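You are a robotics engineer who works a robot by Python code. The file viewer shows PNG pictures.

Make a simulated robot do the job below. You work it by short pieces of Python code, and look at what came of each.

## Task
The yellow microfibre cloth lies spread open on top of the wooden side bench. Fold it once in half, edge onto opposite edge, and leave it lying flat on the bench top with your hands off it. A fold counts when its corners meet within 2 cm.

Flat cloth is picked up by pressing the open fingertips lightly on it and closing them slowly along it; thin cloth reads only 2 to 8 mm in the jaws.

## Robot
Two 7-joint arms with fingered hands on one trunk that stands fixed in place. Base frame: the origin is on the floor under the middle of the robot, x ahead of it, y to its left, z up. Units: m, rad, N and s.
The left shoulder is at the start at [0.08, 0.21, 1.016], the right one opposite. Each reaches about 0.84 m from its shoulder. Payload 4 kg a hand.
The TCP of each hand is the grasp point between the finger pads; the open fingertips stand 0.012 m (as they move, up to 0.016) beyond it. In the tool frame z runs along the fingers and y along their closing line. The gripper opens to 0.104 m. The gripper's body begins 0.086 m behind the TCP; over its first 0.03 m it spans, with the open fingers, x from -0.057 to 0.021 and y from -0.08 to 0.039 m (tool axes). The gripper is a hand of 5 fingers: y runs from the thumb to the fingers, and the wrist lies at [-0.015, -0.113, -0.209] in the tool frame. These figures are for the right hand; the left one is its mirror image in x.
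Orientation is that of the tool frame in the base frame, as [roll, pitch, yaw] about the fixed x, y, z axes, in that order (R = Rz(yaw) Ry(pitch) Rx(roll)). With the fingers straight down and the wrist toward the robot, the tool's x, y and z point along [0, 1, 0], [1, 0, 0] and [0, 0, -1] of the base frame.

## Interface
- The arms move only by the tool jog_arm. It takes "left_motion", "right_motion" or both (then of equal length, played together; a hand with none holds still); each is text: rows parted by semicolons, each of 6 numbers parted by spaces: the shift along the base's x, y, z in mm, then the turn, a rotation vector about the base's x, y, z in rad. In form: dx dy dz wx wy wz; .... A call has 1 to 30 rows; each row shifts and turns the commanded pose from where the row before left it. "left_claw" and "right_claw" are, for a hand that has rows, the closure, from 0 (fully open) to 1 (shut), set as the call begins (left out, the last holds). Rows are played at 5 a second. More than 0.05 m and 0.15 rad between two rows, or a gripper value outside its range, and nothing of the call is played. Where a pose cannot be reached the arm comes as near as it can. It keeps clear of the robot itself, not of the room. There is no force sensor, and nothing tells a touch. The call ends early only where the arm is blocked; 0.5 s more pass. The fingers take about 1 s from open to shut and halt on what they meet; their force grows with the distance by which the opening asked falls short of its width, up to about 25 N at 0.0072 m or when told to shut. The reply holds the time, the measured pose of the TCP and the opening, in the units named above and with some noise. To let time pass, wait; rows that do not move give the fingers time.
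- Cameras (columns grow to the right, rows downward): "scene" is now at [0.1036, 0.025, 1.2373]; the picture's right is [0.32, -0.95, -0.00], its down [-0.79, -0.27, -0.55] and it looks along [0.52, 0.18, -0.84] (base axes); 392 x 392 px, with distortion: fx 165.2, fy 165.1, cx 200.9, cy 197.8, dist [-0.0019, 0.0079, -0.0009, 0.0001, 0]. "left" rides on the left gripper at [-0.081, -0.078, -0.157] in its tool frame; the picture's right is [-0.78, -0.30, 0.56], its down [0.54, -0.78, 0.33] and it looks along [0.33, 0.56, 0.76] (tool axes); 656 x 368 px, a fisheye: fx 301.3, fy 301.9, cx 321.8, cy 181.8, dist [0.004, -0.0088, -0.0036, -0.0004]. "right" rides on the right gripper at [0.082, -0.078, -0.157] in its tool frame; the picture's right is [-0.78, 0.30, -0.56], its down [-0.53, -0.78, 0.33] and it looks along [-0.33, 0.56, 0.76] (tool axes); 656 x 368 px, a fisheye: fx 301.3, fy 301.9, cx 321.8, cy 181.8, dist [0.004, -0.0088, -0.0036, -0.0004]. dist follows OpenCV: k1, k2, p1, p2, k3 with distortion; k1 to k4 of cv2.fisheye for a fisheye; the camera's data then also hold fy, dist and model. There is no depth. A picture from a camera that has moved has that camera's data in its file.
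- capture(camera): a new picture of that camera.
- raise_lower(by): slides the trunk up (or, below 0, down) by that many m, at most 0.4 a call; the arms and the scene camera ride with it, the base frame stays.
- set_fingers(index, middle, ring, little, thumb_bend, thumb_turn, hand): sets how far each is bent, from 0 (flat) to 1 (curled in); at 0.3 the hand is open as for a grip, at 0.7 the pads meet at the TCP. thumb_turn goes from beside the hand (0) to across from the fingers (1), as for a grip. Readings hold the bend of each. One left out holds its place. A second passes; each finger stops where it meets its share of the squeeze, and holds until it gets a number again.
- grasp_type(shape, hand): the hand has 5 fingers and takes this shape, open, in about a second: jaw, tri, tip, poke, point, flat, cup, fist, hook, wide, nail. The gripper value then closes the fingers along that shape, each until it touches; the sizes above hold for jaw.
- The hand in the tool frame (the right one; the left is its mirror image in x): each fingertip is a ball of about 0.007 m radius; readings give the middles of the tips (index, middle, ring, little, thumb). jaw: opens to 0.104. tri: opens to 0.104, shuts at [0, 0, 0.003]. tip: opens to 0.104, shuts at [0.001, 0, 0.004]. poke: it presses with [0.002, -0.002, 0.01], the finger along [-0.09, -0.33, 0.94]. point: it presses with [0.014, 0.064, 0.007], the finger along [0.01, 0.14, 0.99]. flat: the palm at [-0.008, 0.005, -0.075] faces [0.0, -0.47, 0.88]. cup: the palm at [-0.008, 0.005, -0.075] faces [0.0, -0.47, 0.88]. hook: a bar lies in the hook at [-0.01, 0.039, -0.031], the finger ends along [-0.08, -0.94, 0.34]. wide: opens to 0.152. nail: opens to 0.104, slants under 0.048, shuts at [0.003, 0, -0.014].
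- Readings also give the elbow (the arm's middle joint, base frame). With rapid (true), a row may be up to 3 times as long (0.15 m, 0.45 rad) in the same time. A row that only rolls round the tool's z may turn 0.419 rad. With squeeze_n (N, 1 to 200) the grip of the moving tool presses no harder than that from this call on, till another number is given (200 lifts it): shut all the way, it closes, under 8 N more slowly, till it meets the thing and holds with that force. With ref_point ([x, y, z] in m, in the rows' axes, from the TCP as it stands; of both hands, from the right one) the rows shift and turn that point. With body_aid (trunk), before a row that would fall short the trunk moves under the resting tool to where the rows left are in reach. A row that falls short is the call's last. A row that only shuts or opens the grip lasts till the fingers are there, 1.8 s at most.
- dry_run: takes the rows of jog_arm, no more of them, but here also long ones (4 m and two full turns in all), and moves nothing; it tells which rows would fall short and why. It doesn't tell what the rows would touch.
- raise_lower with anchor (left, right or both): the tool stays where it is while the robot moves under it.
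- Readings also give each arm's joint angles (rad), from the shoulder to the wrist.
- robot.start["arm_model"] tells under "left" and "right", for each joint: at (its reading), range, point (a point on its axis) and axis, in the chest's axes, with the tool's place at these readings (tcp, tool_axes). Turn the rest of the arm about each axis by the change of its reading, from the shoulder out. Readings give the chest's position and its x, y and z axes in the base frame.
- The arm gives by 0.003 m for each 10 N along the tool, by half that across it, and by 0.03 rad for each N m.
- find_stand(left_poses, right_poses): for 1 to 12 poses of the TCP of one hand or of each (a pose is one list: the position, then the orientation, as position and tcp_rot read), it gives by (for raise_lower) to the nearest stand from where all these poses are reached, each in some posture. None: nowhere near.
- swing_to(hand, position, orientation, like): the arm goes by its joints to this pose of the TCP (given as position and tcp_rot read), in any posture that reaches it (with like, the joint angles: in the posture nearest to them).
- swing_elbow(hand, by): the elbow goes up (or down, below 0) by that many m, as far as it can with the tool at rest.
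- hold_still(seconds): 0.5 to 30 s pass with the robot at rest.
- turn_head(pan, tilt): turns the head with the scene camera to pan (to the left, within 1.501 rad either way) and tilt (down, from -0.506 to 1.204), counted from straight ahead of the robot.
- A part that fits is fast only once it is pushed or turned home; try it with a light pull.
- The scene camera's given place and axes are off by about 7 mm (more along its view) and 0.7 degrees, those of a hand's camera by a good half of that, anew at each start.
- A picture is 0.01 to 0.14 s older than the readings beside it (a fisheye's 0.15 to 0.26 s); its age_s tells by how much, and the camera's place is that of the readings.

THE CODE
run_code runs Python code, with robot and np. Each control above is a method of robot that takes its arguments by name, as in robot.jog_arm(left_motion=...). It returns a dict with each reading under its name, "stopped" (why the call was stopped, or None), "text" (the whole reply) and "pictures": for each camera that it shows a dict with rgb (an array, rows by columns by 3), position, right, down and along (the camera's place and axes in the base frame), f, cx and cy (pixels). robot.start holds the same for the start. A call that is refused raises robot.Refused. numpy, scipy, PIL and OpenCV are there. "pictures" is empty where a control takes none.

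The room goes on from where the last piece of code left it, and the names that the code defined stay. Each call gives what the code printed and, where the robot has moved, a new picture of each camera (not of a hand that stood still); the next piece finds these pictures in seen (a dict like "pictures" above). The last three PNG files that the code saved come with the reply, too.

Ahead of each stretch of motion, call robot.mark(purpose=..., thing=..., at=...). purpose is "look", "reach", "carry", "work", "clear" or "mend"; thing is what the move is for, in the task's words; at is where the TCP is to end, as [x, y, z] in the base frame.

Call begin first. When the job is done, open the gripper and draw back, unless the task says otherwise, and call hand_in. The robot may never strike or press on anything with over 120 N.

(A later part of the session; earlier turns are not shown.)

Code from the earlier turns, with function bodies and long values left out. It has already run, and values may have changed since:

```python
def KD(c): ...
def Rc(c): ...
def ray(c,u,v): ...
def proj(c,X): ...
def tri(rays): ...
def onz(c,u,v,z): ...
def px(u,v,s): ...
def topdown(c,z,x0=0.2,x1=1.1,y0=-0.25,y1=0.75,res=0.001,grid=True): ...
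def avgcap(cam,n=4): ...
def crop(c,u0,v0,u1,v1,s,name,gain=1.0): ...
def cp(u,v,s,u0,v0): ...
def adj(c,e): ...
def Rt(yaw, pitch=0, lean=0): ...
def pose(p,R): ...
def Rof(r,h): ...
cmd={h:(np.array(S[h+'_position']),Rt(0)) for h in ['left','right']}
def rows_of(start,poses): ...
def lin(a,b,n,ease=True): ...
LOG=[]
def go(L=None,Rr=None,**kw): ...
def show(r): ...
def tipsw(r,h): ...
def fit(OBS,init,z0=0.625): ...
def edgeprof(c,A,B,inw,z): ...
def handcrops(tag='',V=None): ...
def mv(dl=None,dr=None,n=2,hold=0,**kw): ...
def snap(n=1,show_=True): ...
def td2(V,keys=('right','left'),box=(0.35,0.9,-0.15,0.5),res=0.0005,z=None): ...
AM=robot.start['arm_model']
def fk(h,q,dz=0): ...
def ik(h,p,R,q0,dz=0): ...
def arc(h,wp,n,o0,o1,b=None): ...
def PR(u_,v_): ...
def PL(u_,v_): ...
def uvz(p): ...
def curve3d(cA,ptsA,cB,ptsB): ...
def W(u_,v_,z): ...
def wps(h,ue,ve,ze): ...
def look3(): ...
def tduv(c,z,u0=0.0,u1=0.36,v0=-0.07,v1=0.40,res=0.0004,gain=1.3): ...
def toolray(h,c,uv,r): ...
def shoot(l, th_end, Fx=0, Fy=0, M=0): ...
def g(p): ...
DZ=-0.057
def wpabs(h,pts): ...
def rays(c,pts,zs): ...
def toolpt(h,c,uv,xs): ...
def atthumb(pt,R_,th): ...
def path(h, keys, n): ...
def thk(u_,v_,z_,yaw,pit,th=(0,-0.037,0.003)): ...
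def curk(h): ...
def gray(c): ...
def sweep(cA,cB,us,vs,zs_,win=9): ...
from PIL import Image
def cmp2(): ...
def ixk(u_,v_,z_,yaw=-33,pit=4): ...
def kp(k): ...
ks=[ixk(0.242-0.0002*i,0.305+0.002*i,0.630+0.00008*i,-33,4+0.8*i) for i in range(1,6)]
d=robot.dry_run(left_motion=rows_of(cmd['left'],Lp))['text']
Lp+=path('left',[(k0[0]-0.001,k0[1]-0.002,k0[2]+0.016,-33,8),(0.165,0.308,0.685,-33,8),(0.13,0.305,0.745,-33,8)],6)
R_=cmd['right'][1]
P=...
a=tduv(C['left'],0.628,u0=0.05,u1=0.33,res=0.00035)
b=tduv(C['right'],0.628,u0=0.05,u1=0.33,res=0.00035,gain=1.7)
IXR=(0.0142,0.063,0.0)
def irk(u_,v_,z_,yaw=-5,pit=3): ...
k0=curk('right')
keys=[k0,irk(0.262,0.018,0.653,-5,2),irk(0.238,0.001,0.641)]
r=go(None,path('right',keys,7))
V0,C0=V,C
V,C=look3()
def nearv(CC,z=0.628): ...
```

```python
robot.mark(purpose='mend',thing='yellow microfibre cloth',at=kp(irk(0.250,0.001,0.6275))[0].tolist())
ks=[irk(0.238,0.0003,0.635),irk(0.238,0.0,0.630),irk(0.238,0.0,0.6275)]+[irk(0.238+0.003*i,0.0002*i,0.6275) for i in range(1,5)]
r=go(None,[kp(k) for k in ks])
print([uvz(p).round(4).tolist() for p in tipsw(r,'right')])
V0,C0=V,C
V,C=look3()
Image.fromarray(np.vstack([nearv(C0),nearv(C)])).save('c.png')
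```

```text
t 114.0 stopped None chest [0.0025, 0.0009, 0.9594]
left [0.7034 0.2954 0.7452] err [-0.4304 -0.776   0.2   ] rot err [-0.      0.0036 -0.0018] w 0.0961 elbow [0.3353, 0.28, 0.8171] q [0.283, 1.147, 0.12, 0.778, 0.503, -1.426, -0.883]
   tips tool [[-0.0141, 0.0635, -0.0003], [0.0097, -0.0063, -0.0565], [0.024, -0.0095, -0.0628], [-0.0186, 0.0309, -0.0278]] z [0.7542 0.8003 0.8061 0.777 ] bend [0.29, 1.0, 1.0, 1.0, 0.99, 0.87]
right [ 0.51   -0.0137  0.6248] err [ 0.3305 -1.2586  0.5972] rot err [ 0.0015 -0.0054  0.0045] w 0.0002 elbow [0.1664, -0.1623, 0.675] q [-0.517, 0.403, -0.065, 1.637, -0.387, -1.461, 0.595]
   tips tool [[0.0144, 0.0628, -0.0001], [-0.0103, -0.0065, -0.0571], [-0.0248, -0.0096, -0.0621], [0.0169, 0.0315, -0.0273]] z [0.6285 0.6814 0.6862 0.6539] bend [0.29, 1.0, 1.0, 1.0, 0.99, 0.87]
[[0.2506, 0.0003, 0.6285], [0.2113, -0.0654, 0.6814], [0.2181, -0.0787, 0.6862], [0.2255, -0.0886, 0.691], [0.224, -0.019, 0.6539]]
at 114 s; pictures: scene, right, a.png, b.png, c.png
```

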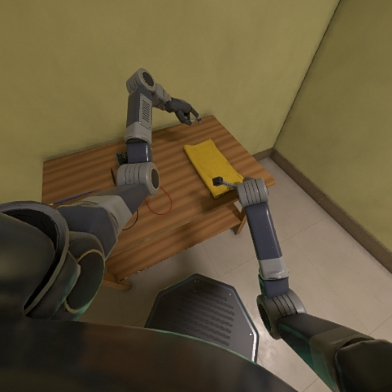

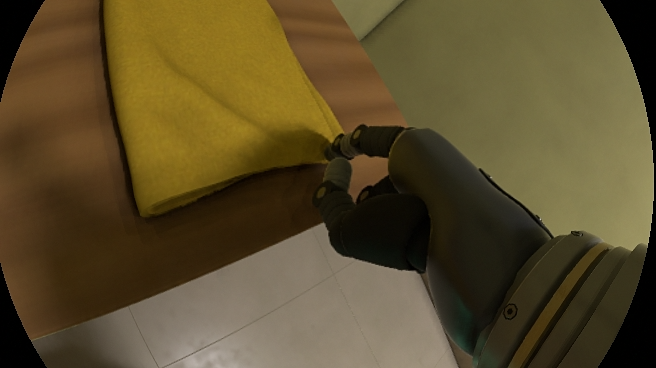

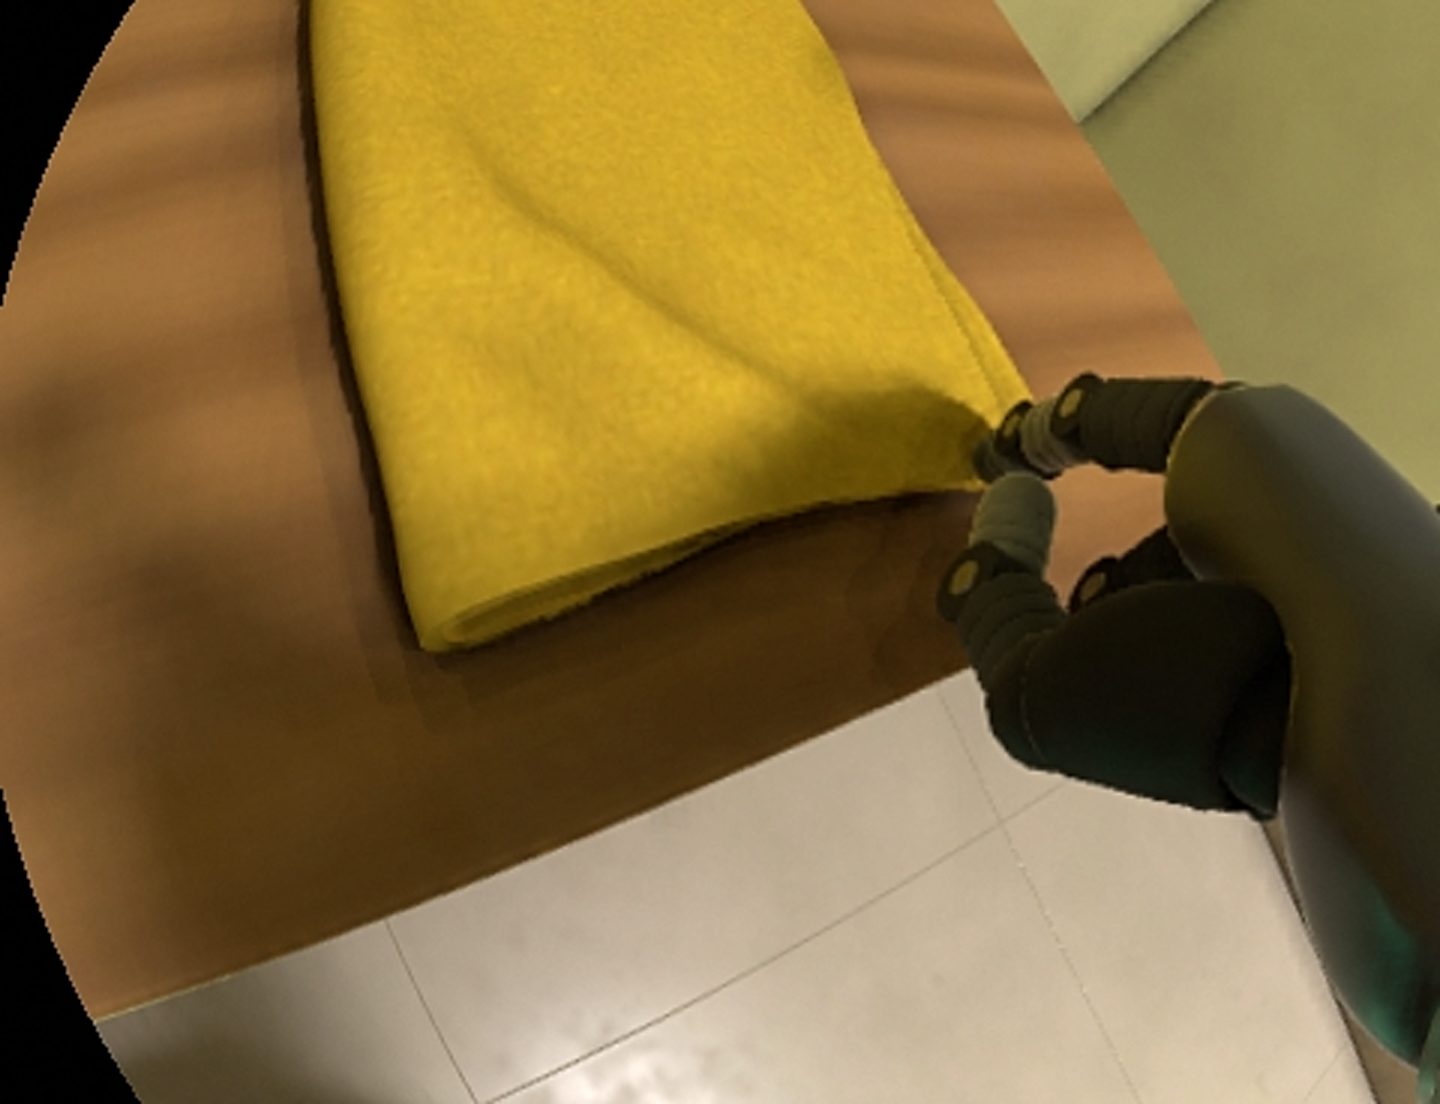

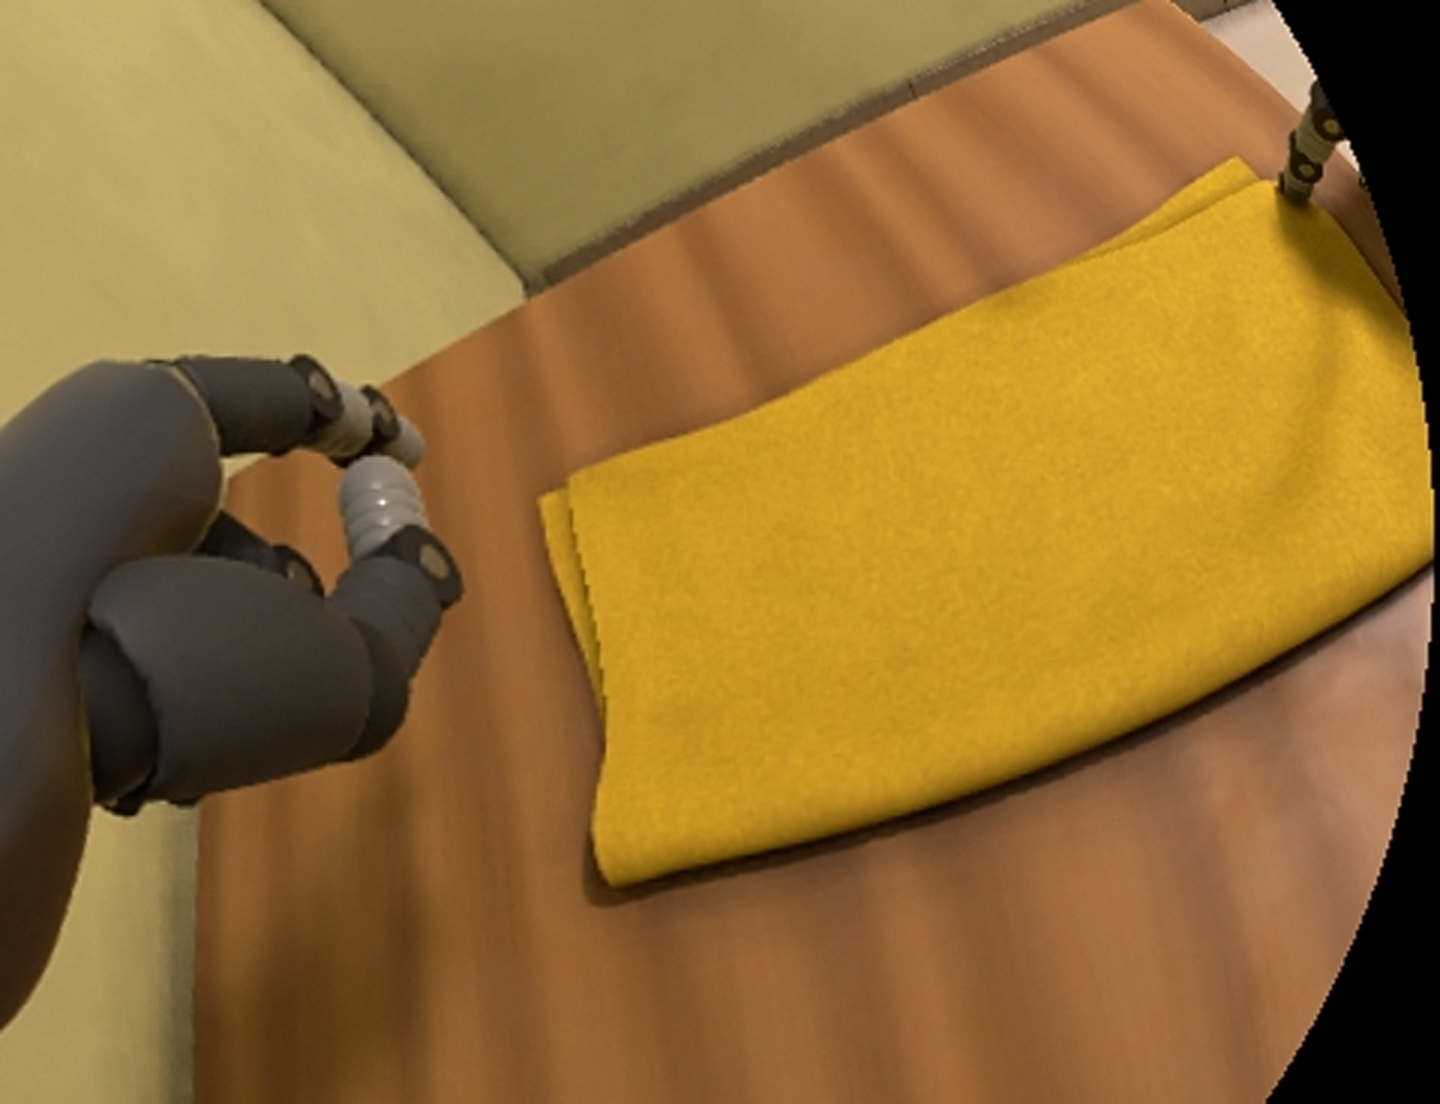

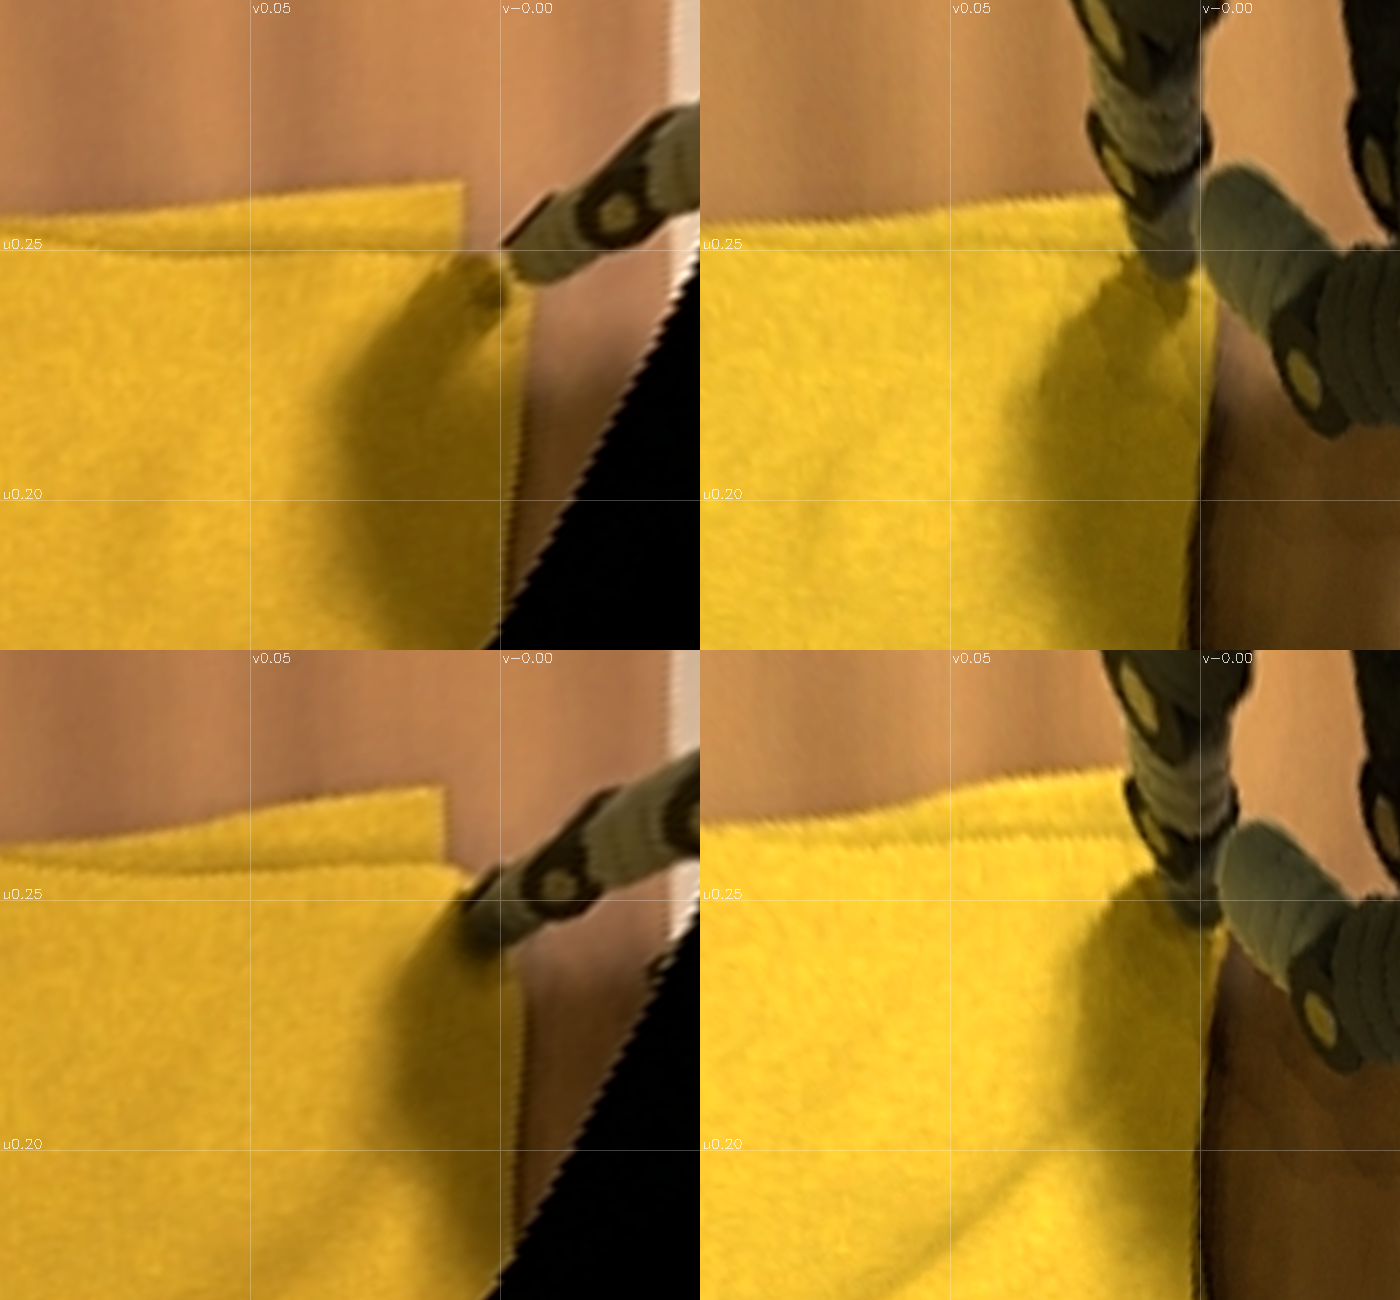

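```python
IX=(-0.0141,0.063,0.0)
print(np.array(AM['left']['range']))
q0=np.array(LOG[-1]['left_joint angles'])
pR,RR=kp(irk(0.266,0.002,0.6275))
def handpts(p,R,sg):
    # rough hull points: fist/body boxes, index finger, camera with its stalk, wrist
    pts=[]
    for x in np.linspace(-0.058,0.027,5):
        for y in np.linspace(-0.055,0.045,6):
            for z in np.linspace(-0.13,-0.015,6): pts.append((sg*x,y,z))
    for t in np.linspace(0,1,8): pts.append((sg*0.014,0.063-0.02*t,-0.09*t))
    for t in np.linspace(0,1,6): pts.append(np.array((sg*0.082,-0.078,-0.157))*(1-t)+t*np.array((0,-0.08,-0.17)))
    for t in np.linspace(0,1,6): pts.append(np.array((0,-0.03,-0.12))*(1-t)+t*np.array((-sg*0.015,-0.113,-0.209)))
    return p+np.array(pts)@R.T
from scipy.spatial.distance import cdist
HR=handpts(pR,RR,1)
for yaw in (-55,-65,-75,-85,-95):
  for pit in (3,):
    p,R=kp(ixk(0.2755,0.035,0.629,yaw,pit))
    q,e,el=ik('left',p,R,q0,DZ)
    HL=handpts(p,R,-1)
    camL=p+R@np.array([-0.081,-0.078,-0.157]); camR=pR+RR@np.array([0.082,-0.078,-0.157])
    print(yaw,pit,q.round(2),round(e,2),'min',cdist(HL,HR).min().round(3),'cams',np.linalg.norm(camL-camR).round(3),uvz(camL).round(3),'camL-R',cdist([camL],HR).min().round(3))
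for yaw in (-75,-85):
    keys=[curk('left'),ixk(0.265,0.15,0.72,(yaw-33)/2-10,4),ixk(0.279,0.05,0.665,yaw,3),ixk(0.277,0.035,0.642,yaw,3)]
    Lp=path('left',keys,14)
    print(robot.dry_run(left_motion=rows_of(cmd['left'],Lp))['text'])
```

```text
[[-1.8675  1.8675]
 [-1.1519  2.1642]
 [-2.5656  2.5656]
 [ 0.0349  2.5656]
 [-2.8623  2.8623]
 [-2.0071  2.0071]
 [-3.002   3.002 ]]
-55 3 [-0.06  0.69 -0.04  1.2   0.54 -1.41 -0.81] 0.0 min 0.028 cams 0.038 [ 0.117 -0.005  0.778] camL-R 0.038
-65 3 [-0.04  0.79 -0.03  1.04  0.62 -1.47 -1.02] 0.0 min 0.031 cams 0.065 [0.113 0.023 0.778] camL-R 0.065
-75 3 [-0.04  0.9  -0.    0.84  0.67 -1.51 -1.23] 0.0 min 0.035 cams 0.094 [0.113 0.052 0.778] camL-R 0.094
-85 3 [-0.04  1.05  0.03  0.57  0.67 -1.54 -1.45] 0.0 min 0.035 cams 0.122 [0.118 0.08  0.778] camL-R 0.122
-95 3 [-0.05  1.28  0.12  0.13  0.58 -1.49 -1.71] 0.0 min 0.035 cams 0.149 [0.128 0.106 0.778] camL-R 0.149
every row is in reach
left fingertips at the last pose, as now bent (base frame): [[0.618, 0.001, 0.644], [0.622, 0.078, 0.698], [0.635, 0.083, 0.703], [0.647, 0.087, 0.706], [0.605, 0.032, 0.67]]
every row is in reach
left fingertips at the last pose, as now bent (base frame): [[0.618, 0.001, 0.644], [0.635, 0.076, 0.697], [0.649, 0.08, 0.703], [0.662, 0.081, 0.706], [0.611, 0.034, 0.669]]
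at 114 s; pictures: scene
```

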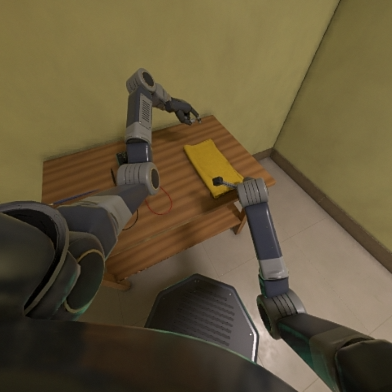

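```python
keys=[curk('left'),ixk(0.255,0.17,0.715,-66,4),ixk(0.277,0.055,0.665,-82,2),ixk(0.277,0.035,0.641,-82,2)]
Lp=path('left',keys,13)
HR0=handpts(*cmd['right'],1)
print([round(cdist(handpts(p,R,-1),HR0).min(),3) for p,R in Lp])
print([round(handpts(p,R,-1)[:,2].min(),3) for p,R in Lp])
d=robot.dry_run(left_motion=rows_of(cmd['left'],Lp))['text']; print(d)
if d.startswith('every row'):
    robot.mark(purpose='mend',thing='yellow microfibre cloth',at=Lp[-1][0].tolist())
    r=go(Lp,None)
    print([uvz(p).round(4).tolist() for p in tipsw(r,'right')])
    print([uvz(p).round(4).tolist() for p in tipsw(r,'left')])
    V0,C0=V,C
    V,C=look3()
    Image.fromarray(np.vstack([nearv(C0),nearv(C)])).save('c.png')
```

```text
[np.float64(0.271), np.float64(0.265), np.float64(0.245), np.float64(0.223), np.float64(0.2), np.float64(0.177), np.float64(0.153), np.float64(0.128), np.float64(0.105), np.float64(0.084), np.float64(0.068), np.float64(0.053), np.float64(0.041)]
[np.float64(0.75), np.float64(0.746), np.float64(0.741), np.float64(0.734), np.float64(0.726), np.float64(0.718), np.float64(0.709), np.float64(0.699), np.float64(0.689), np.float64(0.678), np.float64(0.667), np.float64(0.654), np.float64(0.641)]
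every row is in reach
left fingertips at the last pose, as now bent (base frame): [[0.618, 0.001, 0.643], [0.631, 0.076, 0.698], [0.645, 0.08, 0.704], [0.658, 0.082, 0.707], [0.609, 0.033, 0.669]]
t 117.1 stopped None chest [0.0022, 0.0001, 0.9608]
left [0.6239 0.064  0.6393] err [ 1.8435 -1.6237  0.4987] rot err [-0.0035 -0.0015  0.0014] w 0.0961 elbow [0.3278, 0.1973, 0.7861] q [-0.052, 1.019, 0.03, 0.695, 0.646, -1.569, -1.347]
   tips tool [[-0.0141, 0.0635, -0.0003], [0.0097, -0.0063, -0.0565], [0.024, -0.0095, -0.0628], [-0.0186, 0.0309, -0.0278]] z [0.642  0.6955 0.7017 0.6683] bend [0.29, 1.0, 1.0, 1.0, 0.99, 0.87]
right [ 0.5096 -0.0132  0.6248] err [-0.0695 -0.7586  0.5972] rot err [ 0.0018 -0.0024  0.0025] w 0.0962 elbow [0.1664, -0.1623, 0.675] q [-0.517, 0.403, -0.065, 1.637, -0.389, -1.463, 0.595]
   tips tool [[0.0144, 0.0628, -0.0001], [-0.0103, -0.0065, -0.0571], [-0.0248, -0.0096, -0.0621], [0.0169, 0.0315, -0.0273]] z [0.6284 0.6814 0.6862 0.6538] bend [0.29, 1.0, 1.0, 1.0, 0.99, 0.87]
[[0.2501, 0.0003, 0.6284], [0.2108, -0.0653, 0.6814], [0.2176, -0.0785, 0.6862], [0.2249, -0.0884, 0.6911], [0.2235, -0.0189, 0.6538]]
[[0.2799, 0.0349, 0.642], [0.2367, 0.0971, 0.6955], [0.2425, 0.1106, 0.7017], [0.2507, 0.1209, 0.7052], [0.2503, 0.0515, 0.6683]]
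at 117 s; pictures: scene, right, left, a.png, b.png, c.png
```

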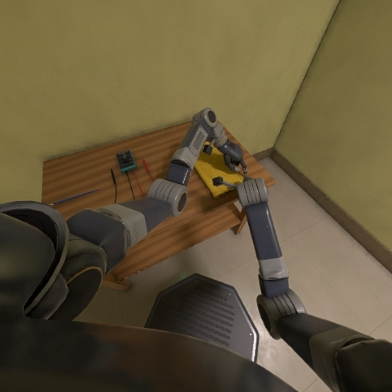

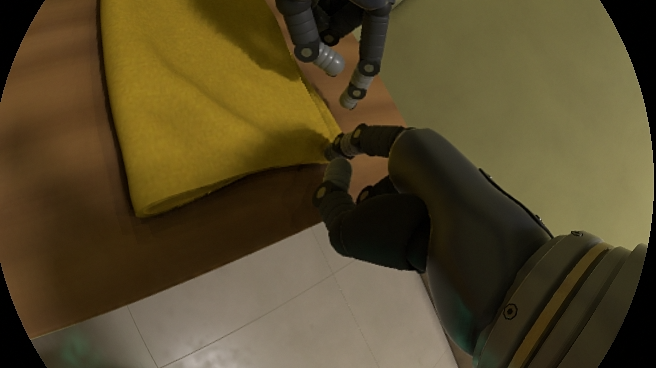

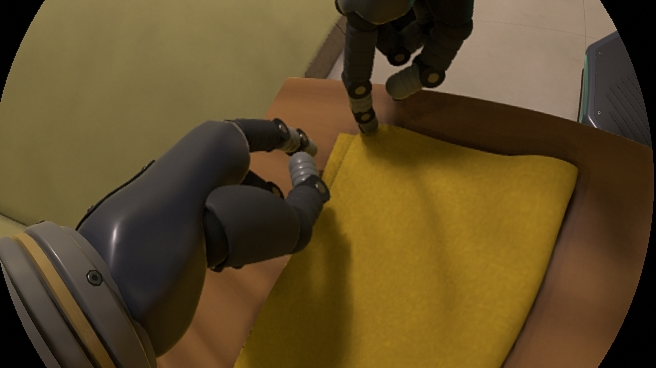

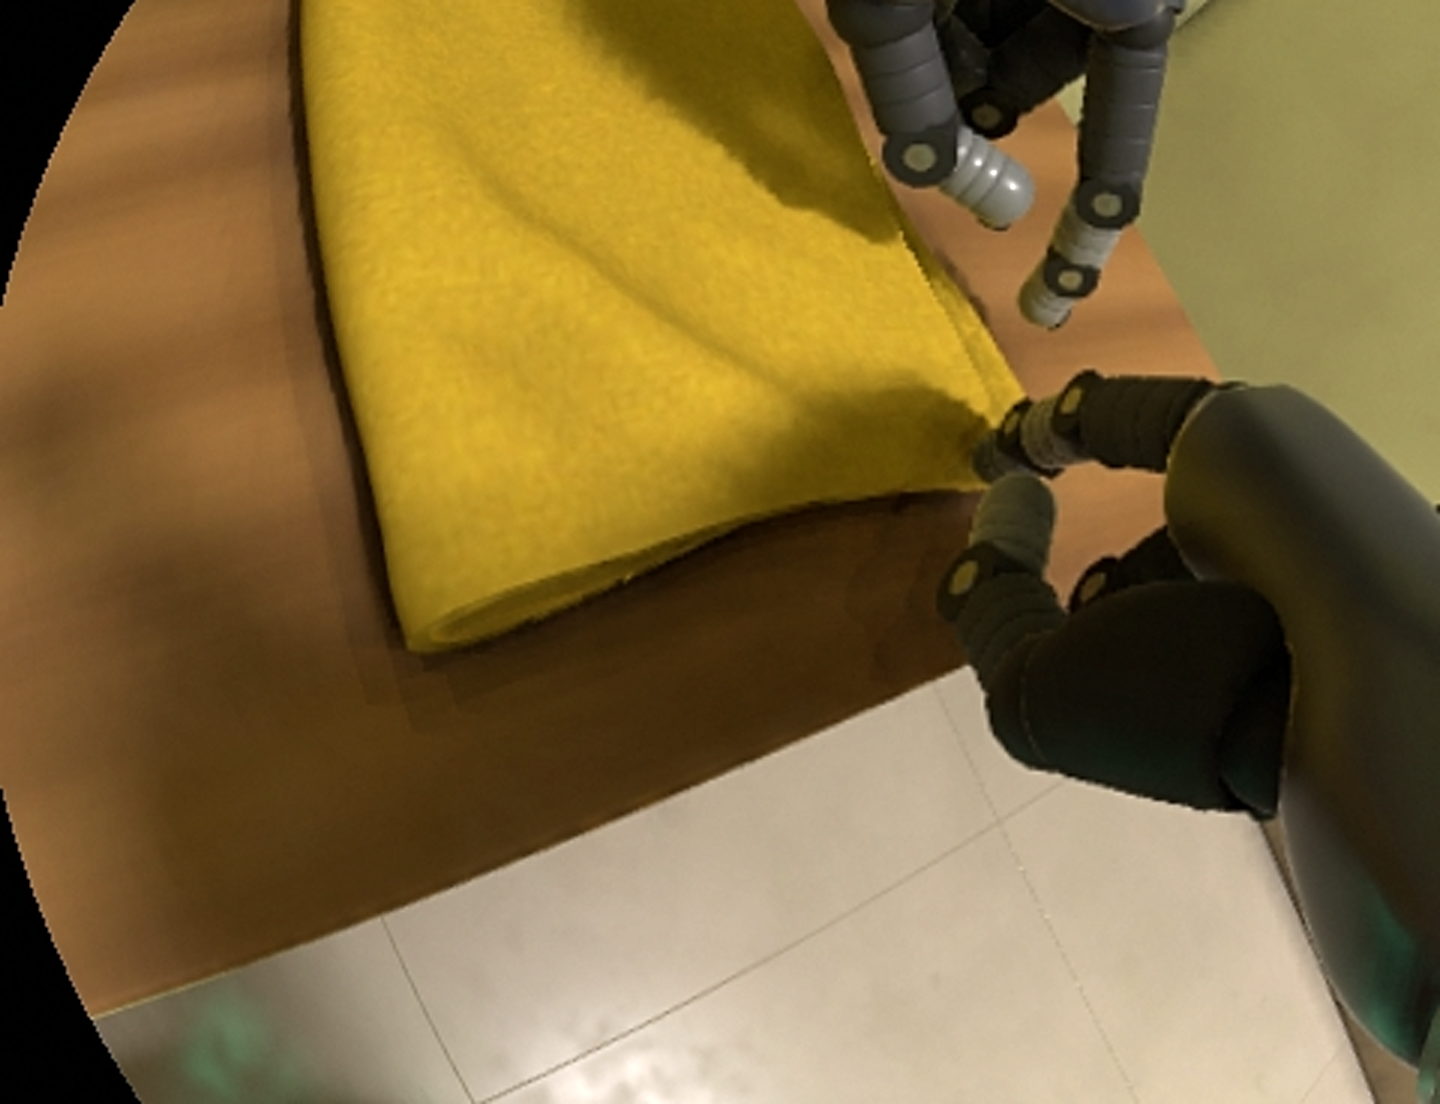

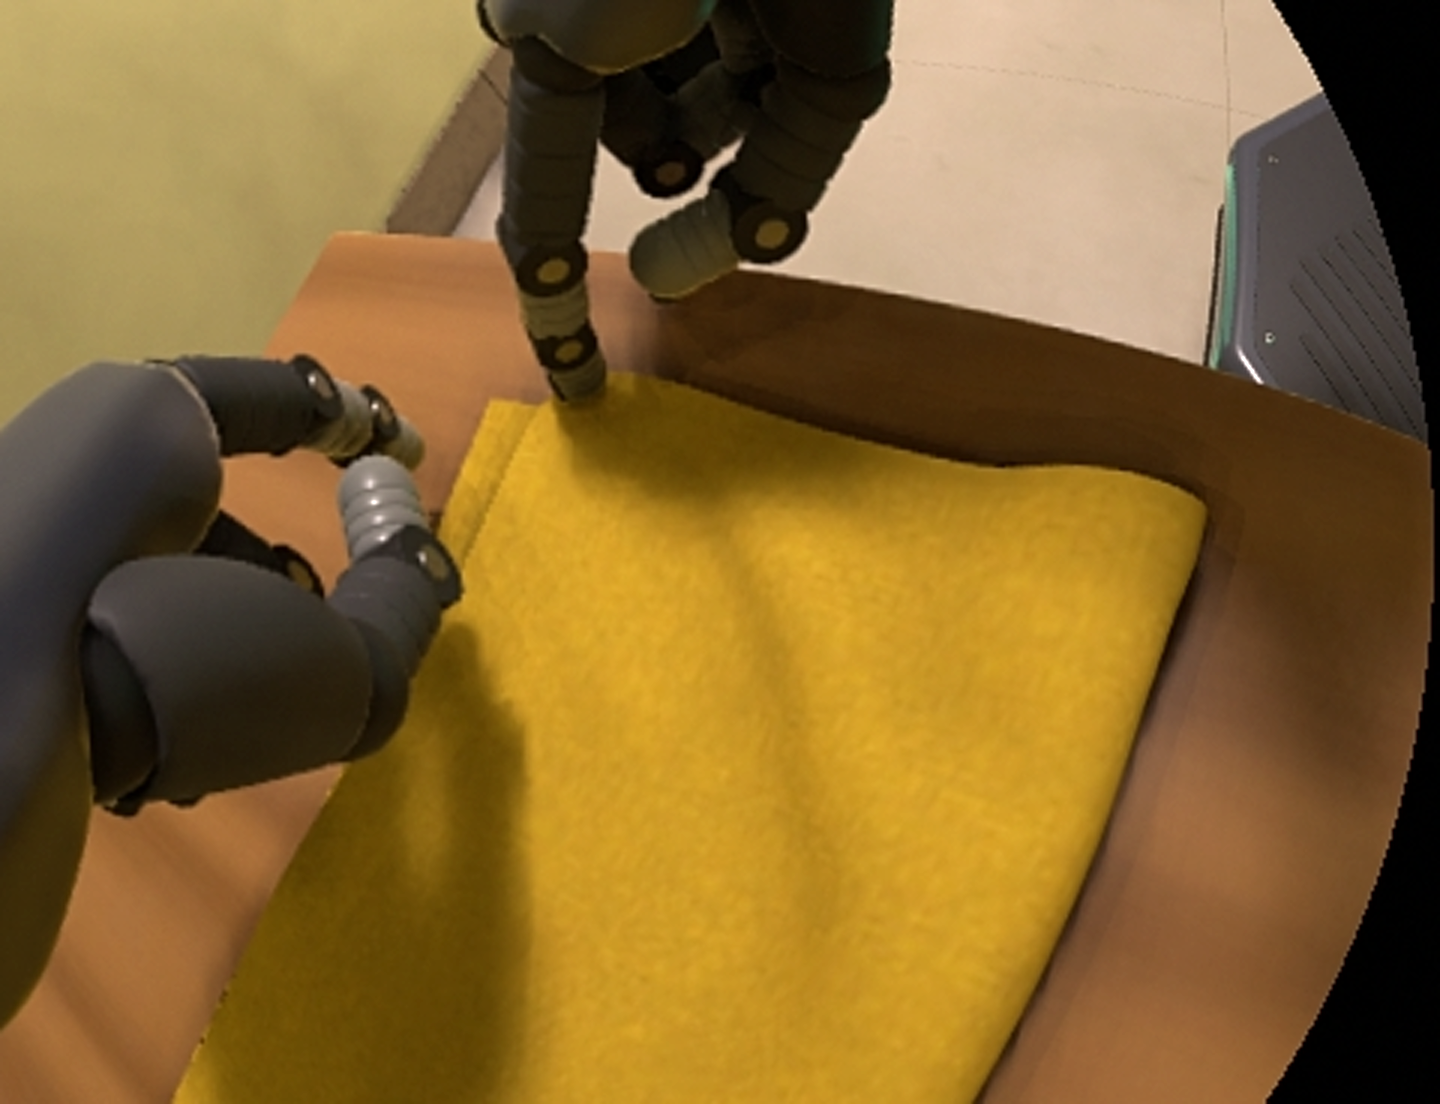

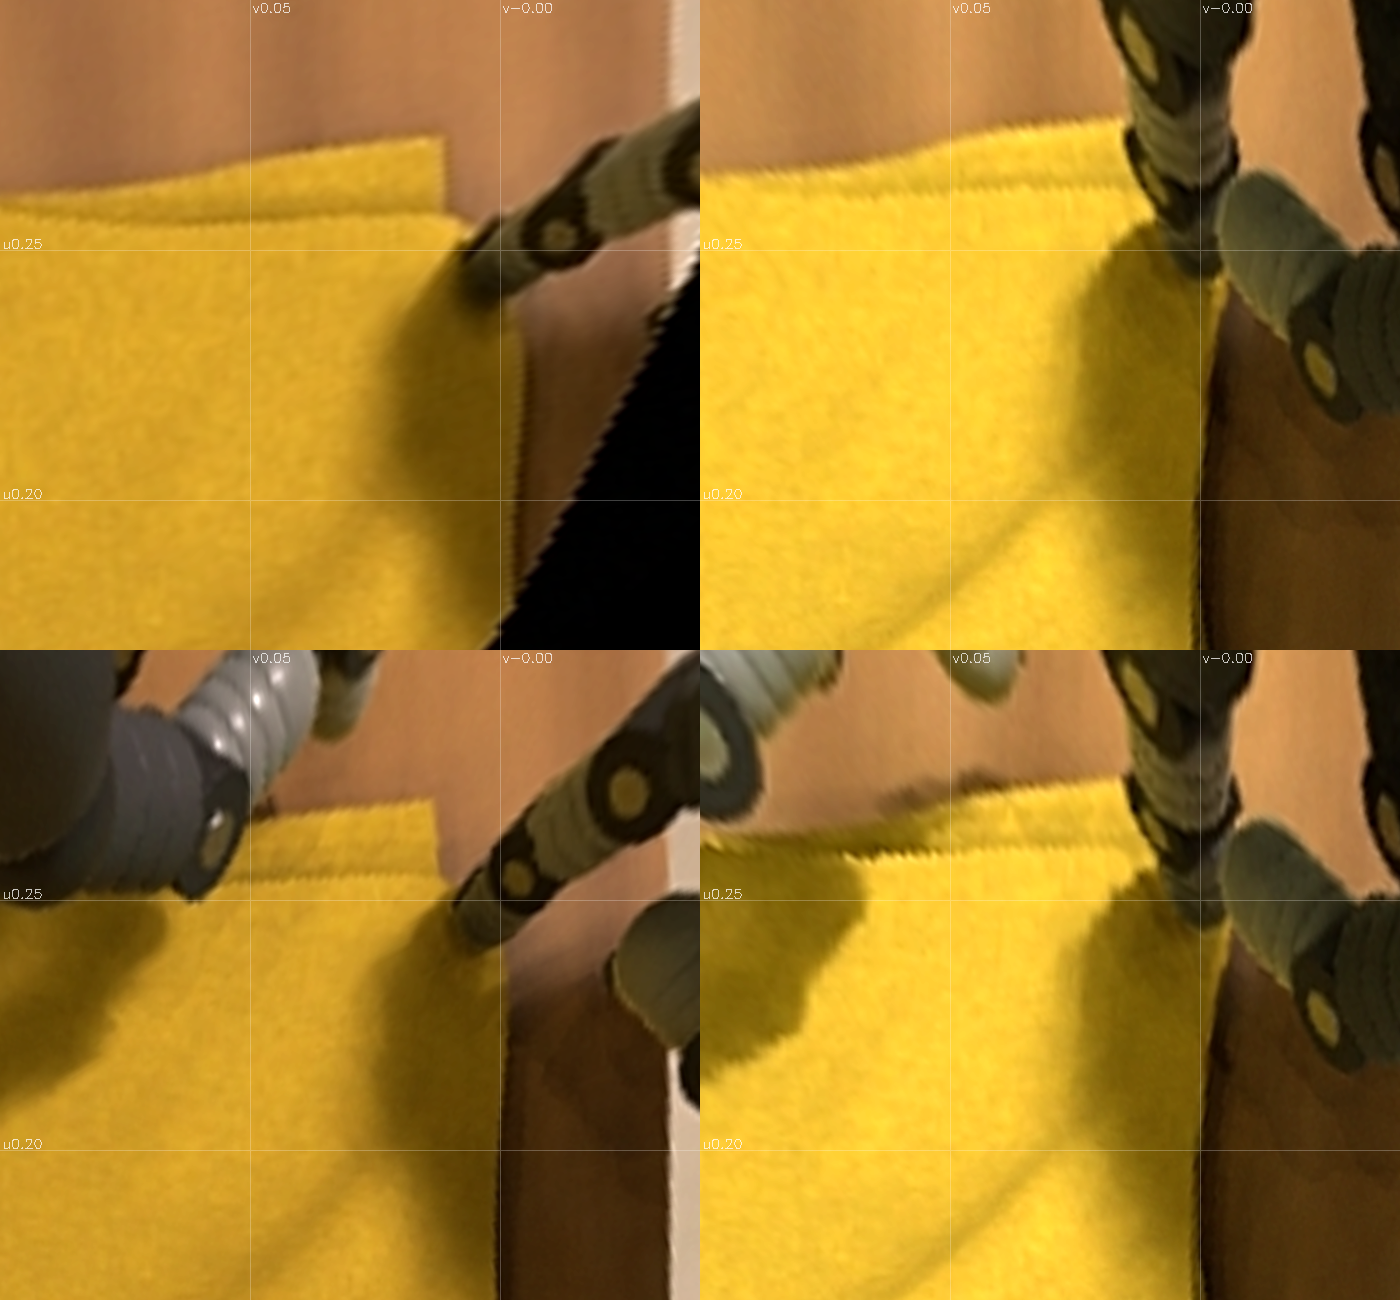

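```python
def T2(a,b):
    X,e=tri([ray(C['right'],*PR(*a)),ray(C['left'],*PL(*b))]); return uvz(X).round(4),e
print('L tip',T2((1043,305),(405,445)))
print('R tip',T2((992,457),(583,378)))
print('bottom corner/edge, left cam'); rays(C['left'],[PL(490,400),PL(465,462),PL(442,517)],[0.621,0.6244])
print('bottom edge, right cam'); rays(C['right'],[PR(1022,395),PR(995,345),PR(965,300)],[0.621,0.6244])
print('top edge'); rays(C['left'],[PL(543,405),PL(505,470),PL(465,555)],[0.6244,0.628]); rays(C['right'],[PR(990,400),PR(965,350),PR(935,290)],[0.6244,0.628])
crop(V['left'],310,90,400,170,12,'a.png',1.8); crop(V['right'],295,90,385,180,12,'b.png',2.0)
```

```text
L tip (array([0.2765, 0.0346, 0.6431]), [0.0021, 0.0021])
R tip (array([0.2494, 0.0015, 0.6276]), [0.0021, 0.0021])
bottom corner/edge, left cam
   [[0.277, 0.012, 0.621], [0.273, 0.013, 0.624]]
   [[0.274, 0.029, 0.621], [0.271, 0.03, 0.624]]
   [[0.273, 0.045, 0.621], [0.27, 0.045, 0.624]]
bottom edge, right cam
   [[0.281, 0.019, 0.621], [0.277, 0.018, 0.624]]
   [[0.281, 0.036, 0.621], [0.277, 0.034, 0.624]]
   [[0.278, 0.051, 0.621], [0.274, 0.049, 0.624]]
top edge
   [[0.257, 0.011, 0.624], [0.254, 0.012, 0.628]]
   [[0.258, 0.029, 0.624], [0.255, 0.03, 0.628]]
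   [[0.257, 0.052, 0.624], [0.254, 0.052, 0.628]]
   [[0.265, 0.018, 0.624], [0.261, 0.016, 0.628]]
   [[0.265, 0.034, 0.624], [0.261, 0.032, 0.628]]
   [[0.265, 0.053, 0.624], [0.261, 0.051, 0.628]]
at 117 s; pictures: a.png, b.png
```

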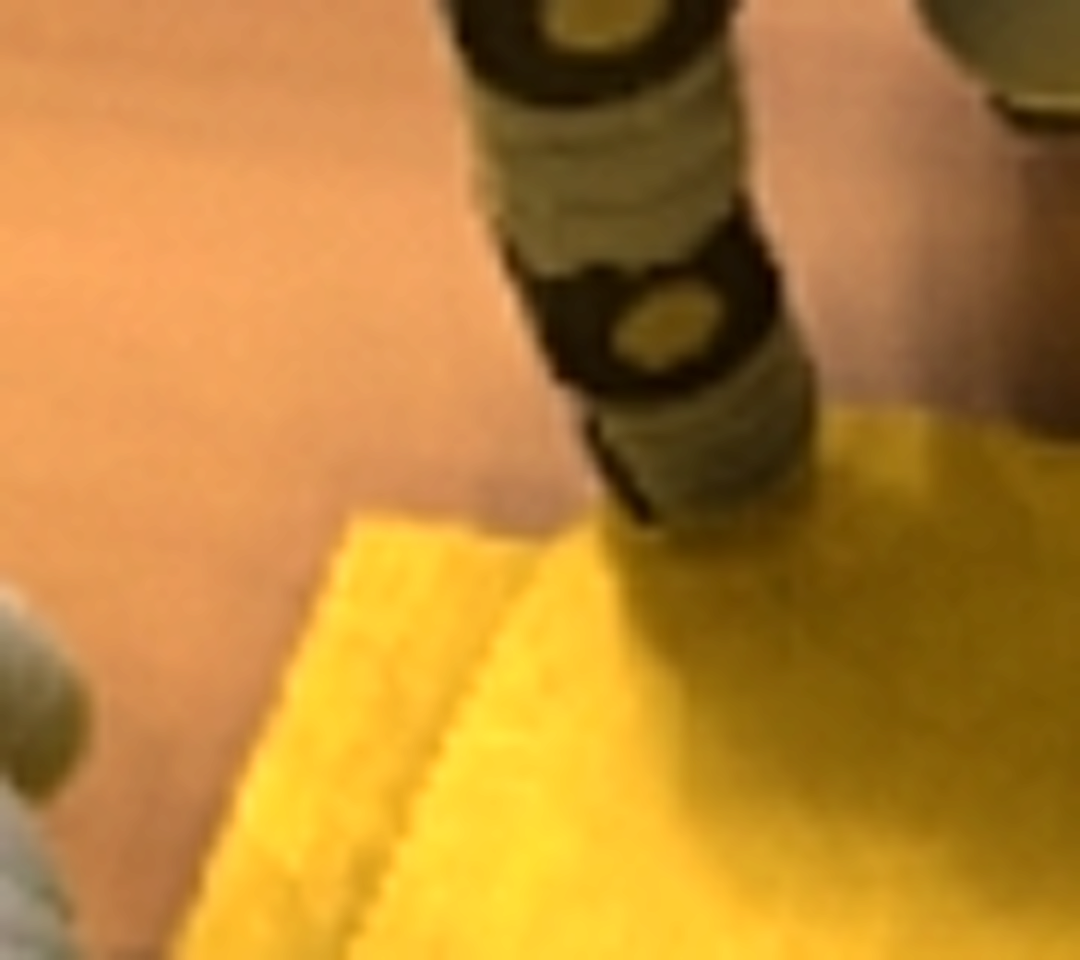

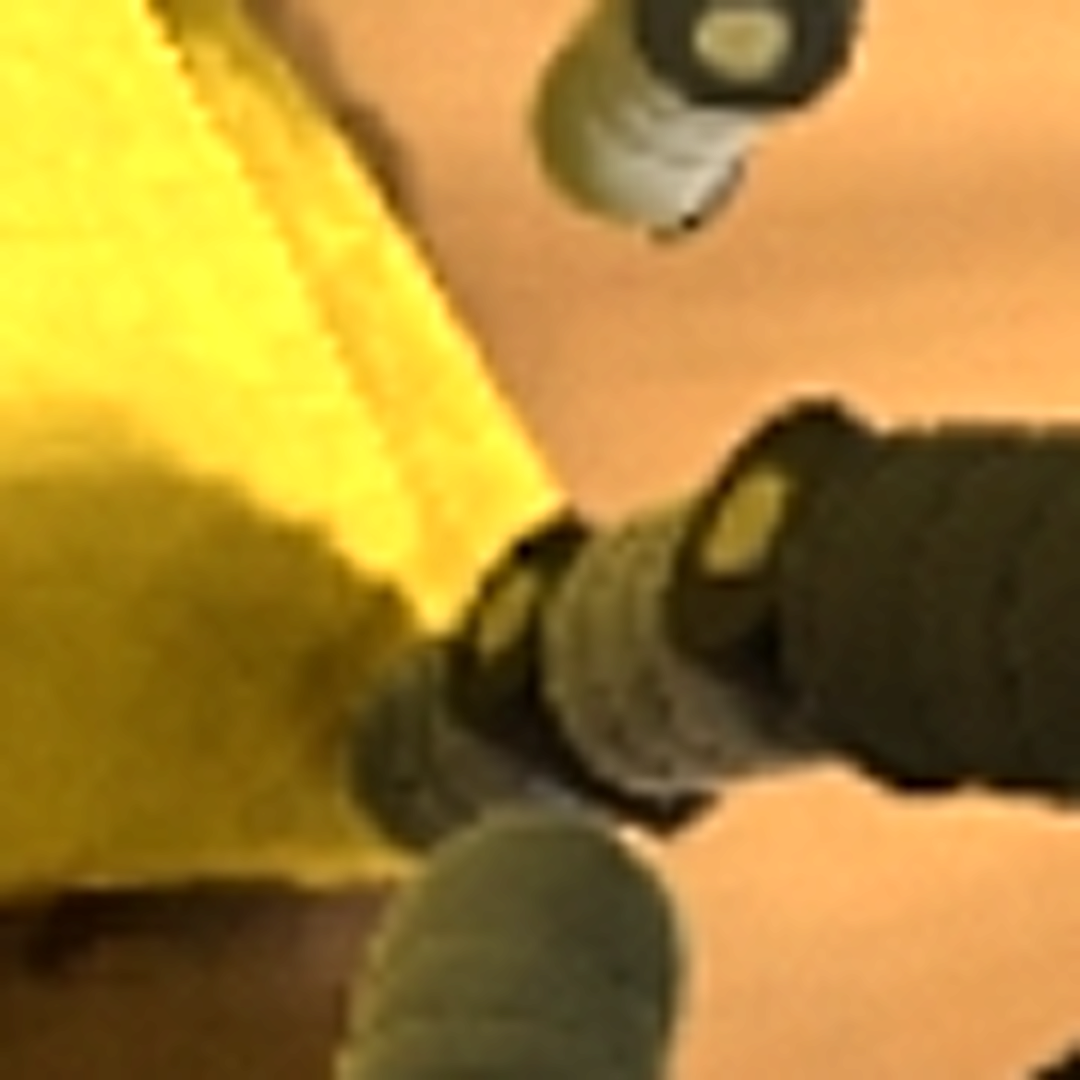

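```python
robot.mark(purpose='mend',thing='yellow microfibre cloth',at=kp(irk(0.262,0.004,0.6258))[0].tolist())
Lk=[ixk(0.273,0.034,0.636,-82,2),ixk(0.2715,0.034,0.631,-82,2),ixk(0.2715,0.034,0.6265,-82,2)]
Rk=[irk(0.250,0.0008,0.6275),irk(0.250,0.0008,0.6268),irk(0.250,0.0008,0.6258),irk(0.250,0.0008,0.6258)]+[irk(0.250+0.0024*i,0.0008+0.0006*i,0.6258) for i in range(1,6)]
Lk+=[Lk[-1]]*(len(Rk)-len(Lk))
r=go([kp(k) for k in Lk],[kp(k) for k in Rk])
print([uvz(p).round(4).tolist() for p in tipsw(r,'right')][0])
print([uvz(p).round(4).tolist() for p in tipsw(r,'left')][0])
V0,C0=V,C
V,C=look3()
Image.fromarray(np.vstack([nearv(C0),nearv(C)])).save('c.png')
```

```text
t 119.9 stopped None chest [0.002, 0.0002, 0.9608]
left [0.6198 0.0698 0.6268] err [2.3397 0.9944 2.4987] rot err [-0.0035 -0.0015  0.0014] w 0.0 elbow [0.3197, 0.1966, 0.7785] q [-0.045, 0.988, 0.031, 0.703, 0.648, -1.557, -1.367]
   tips tool [[-0.0141, 0.0635, -0.0003], [0.0097, -0.0063, -0.0565], [0.024, -0.0095, -0.0628], [-0.0186, 0.0309, -0.0278]] z [0.6295 0.683  0.6892 0.6558] bend [0.28, 1.0, 1.0, 1.0, 0.99, 0.87]
right [ 0.5191 -0.0187  0.6241] err [-1.1761  0.1054  1.5972] rot err [ 0.0035 -0.0065  0.0045] w 0.0 elbow [0.1724, -0.1652, 0.676] q [-0.496, 0.415, -0.054, 1.616, -0.377, -1.44, 0.572]
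   tips tool [[0.0144, 0.0628, -0.0001], [-0.0103, -0.0065, -0.0571], [-0.0248, -0.0096, -0.0621], [0.0169, 0.0315, -0.0273]] z [0.6279 0.6807 0.6854 0.6533] bend [0.29, 1.0, 1.0, 1.0, 0.99, 0.87]
[0.2606, 0.0032, 0.6279]
[0.2729, 0.0361, 0.6295]
at 120 s; pictures: scene, right, left, a.png, b.png, c.png
```

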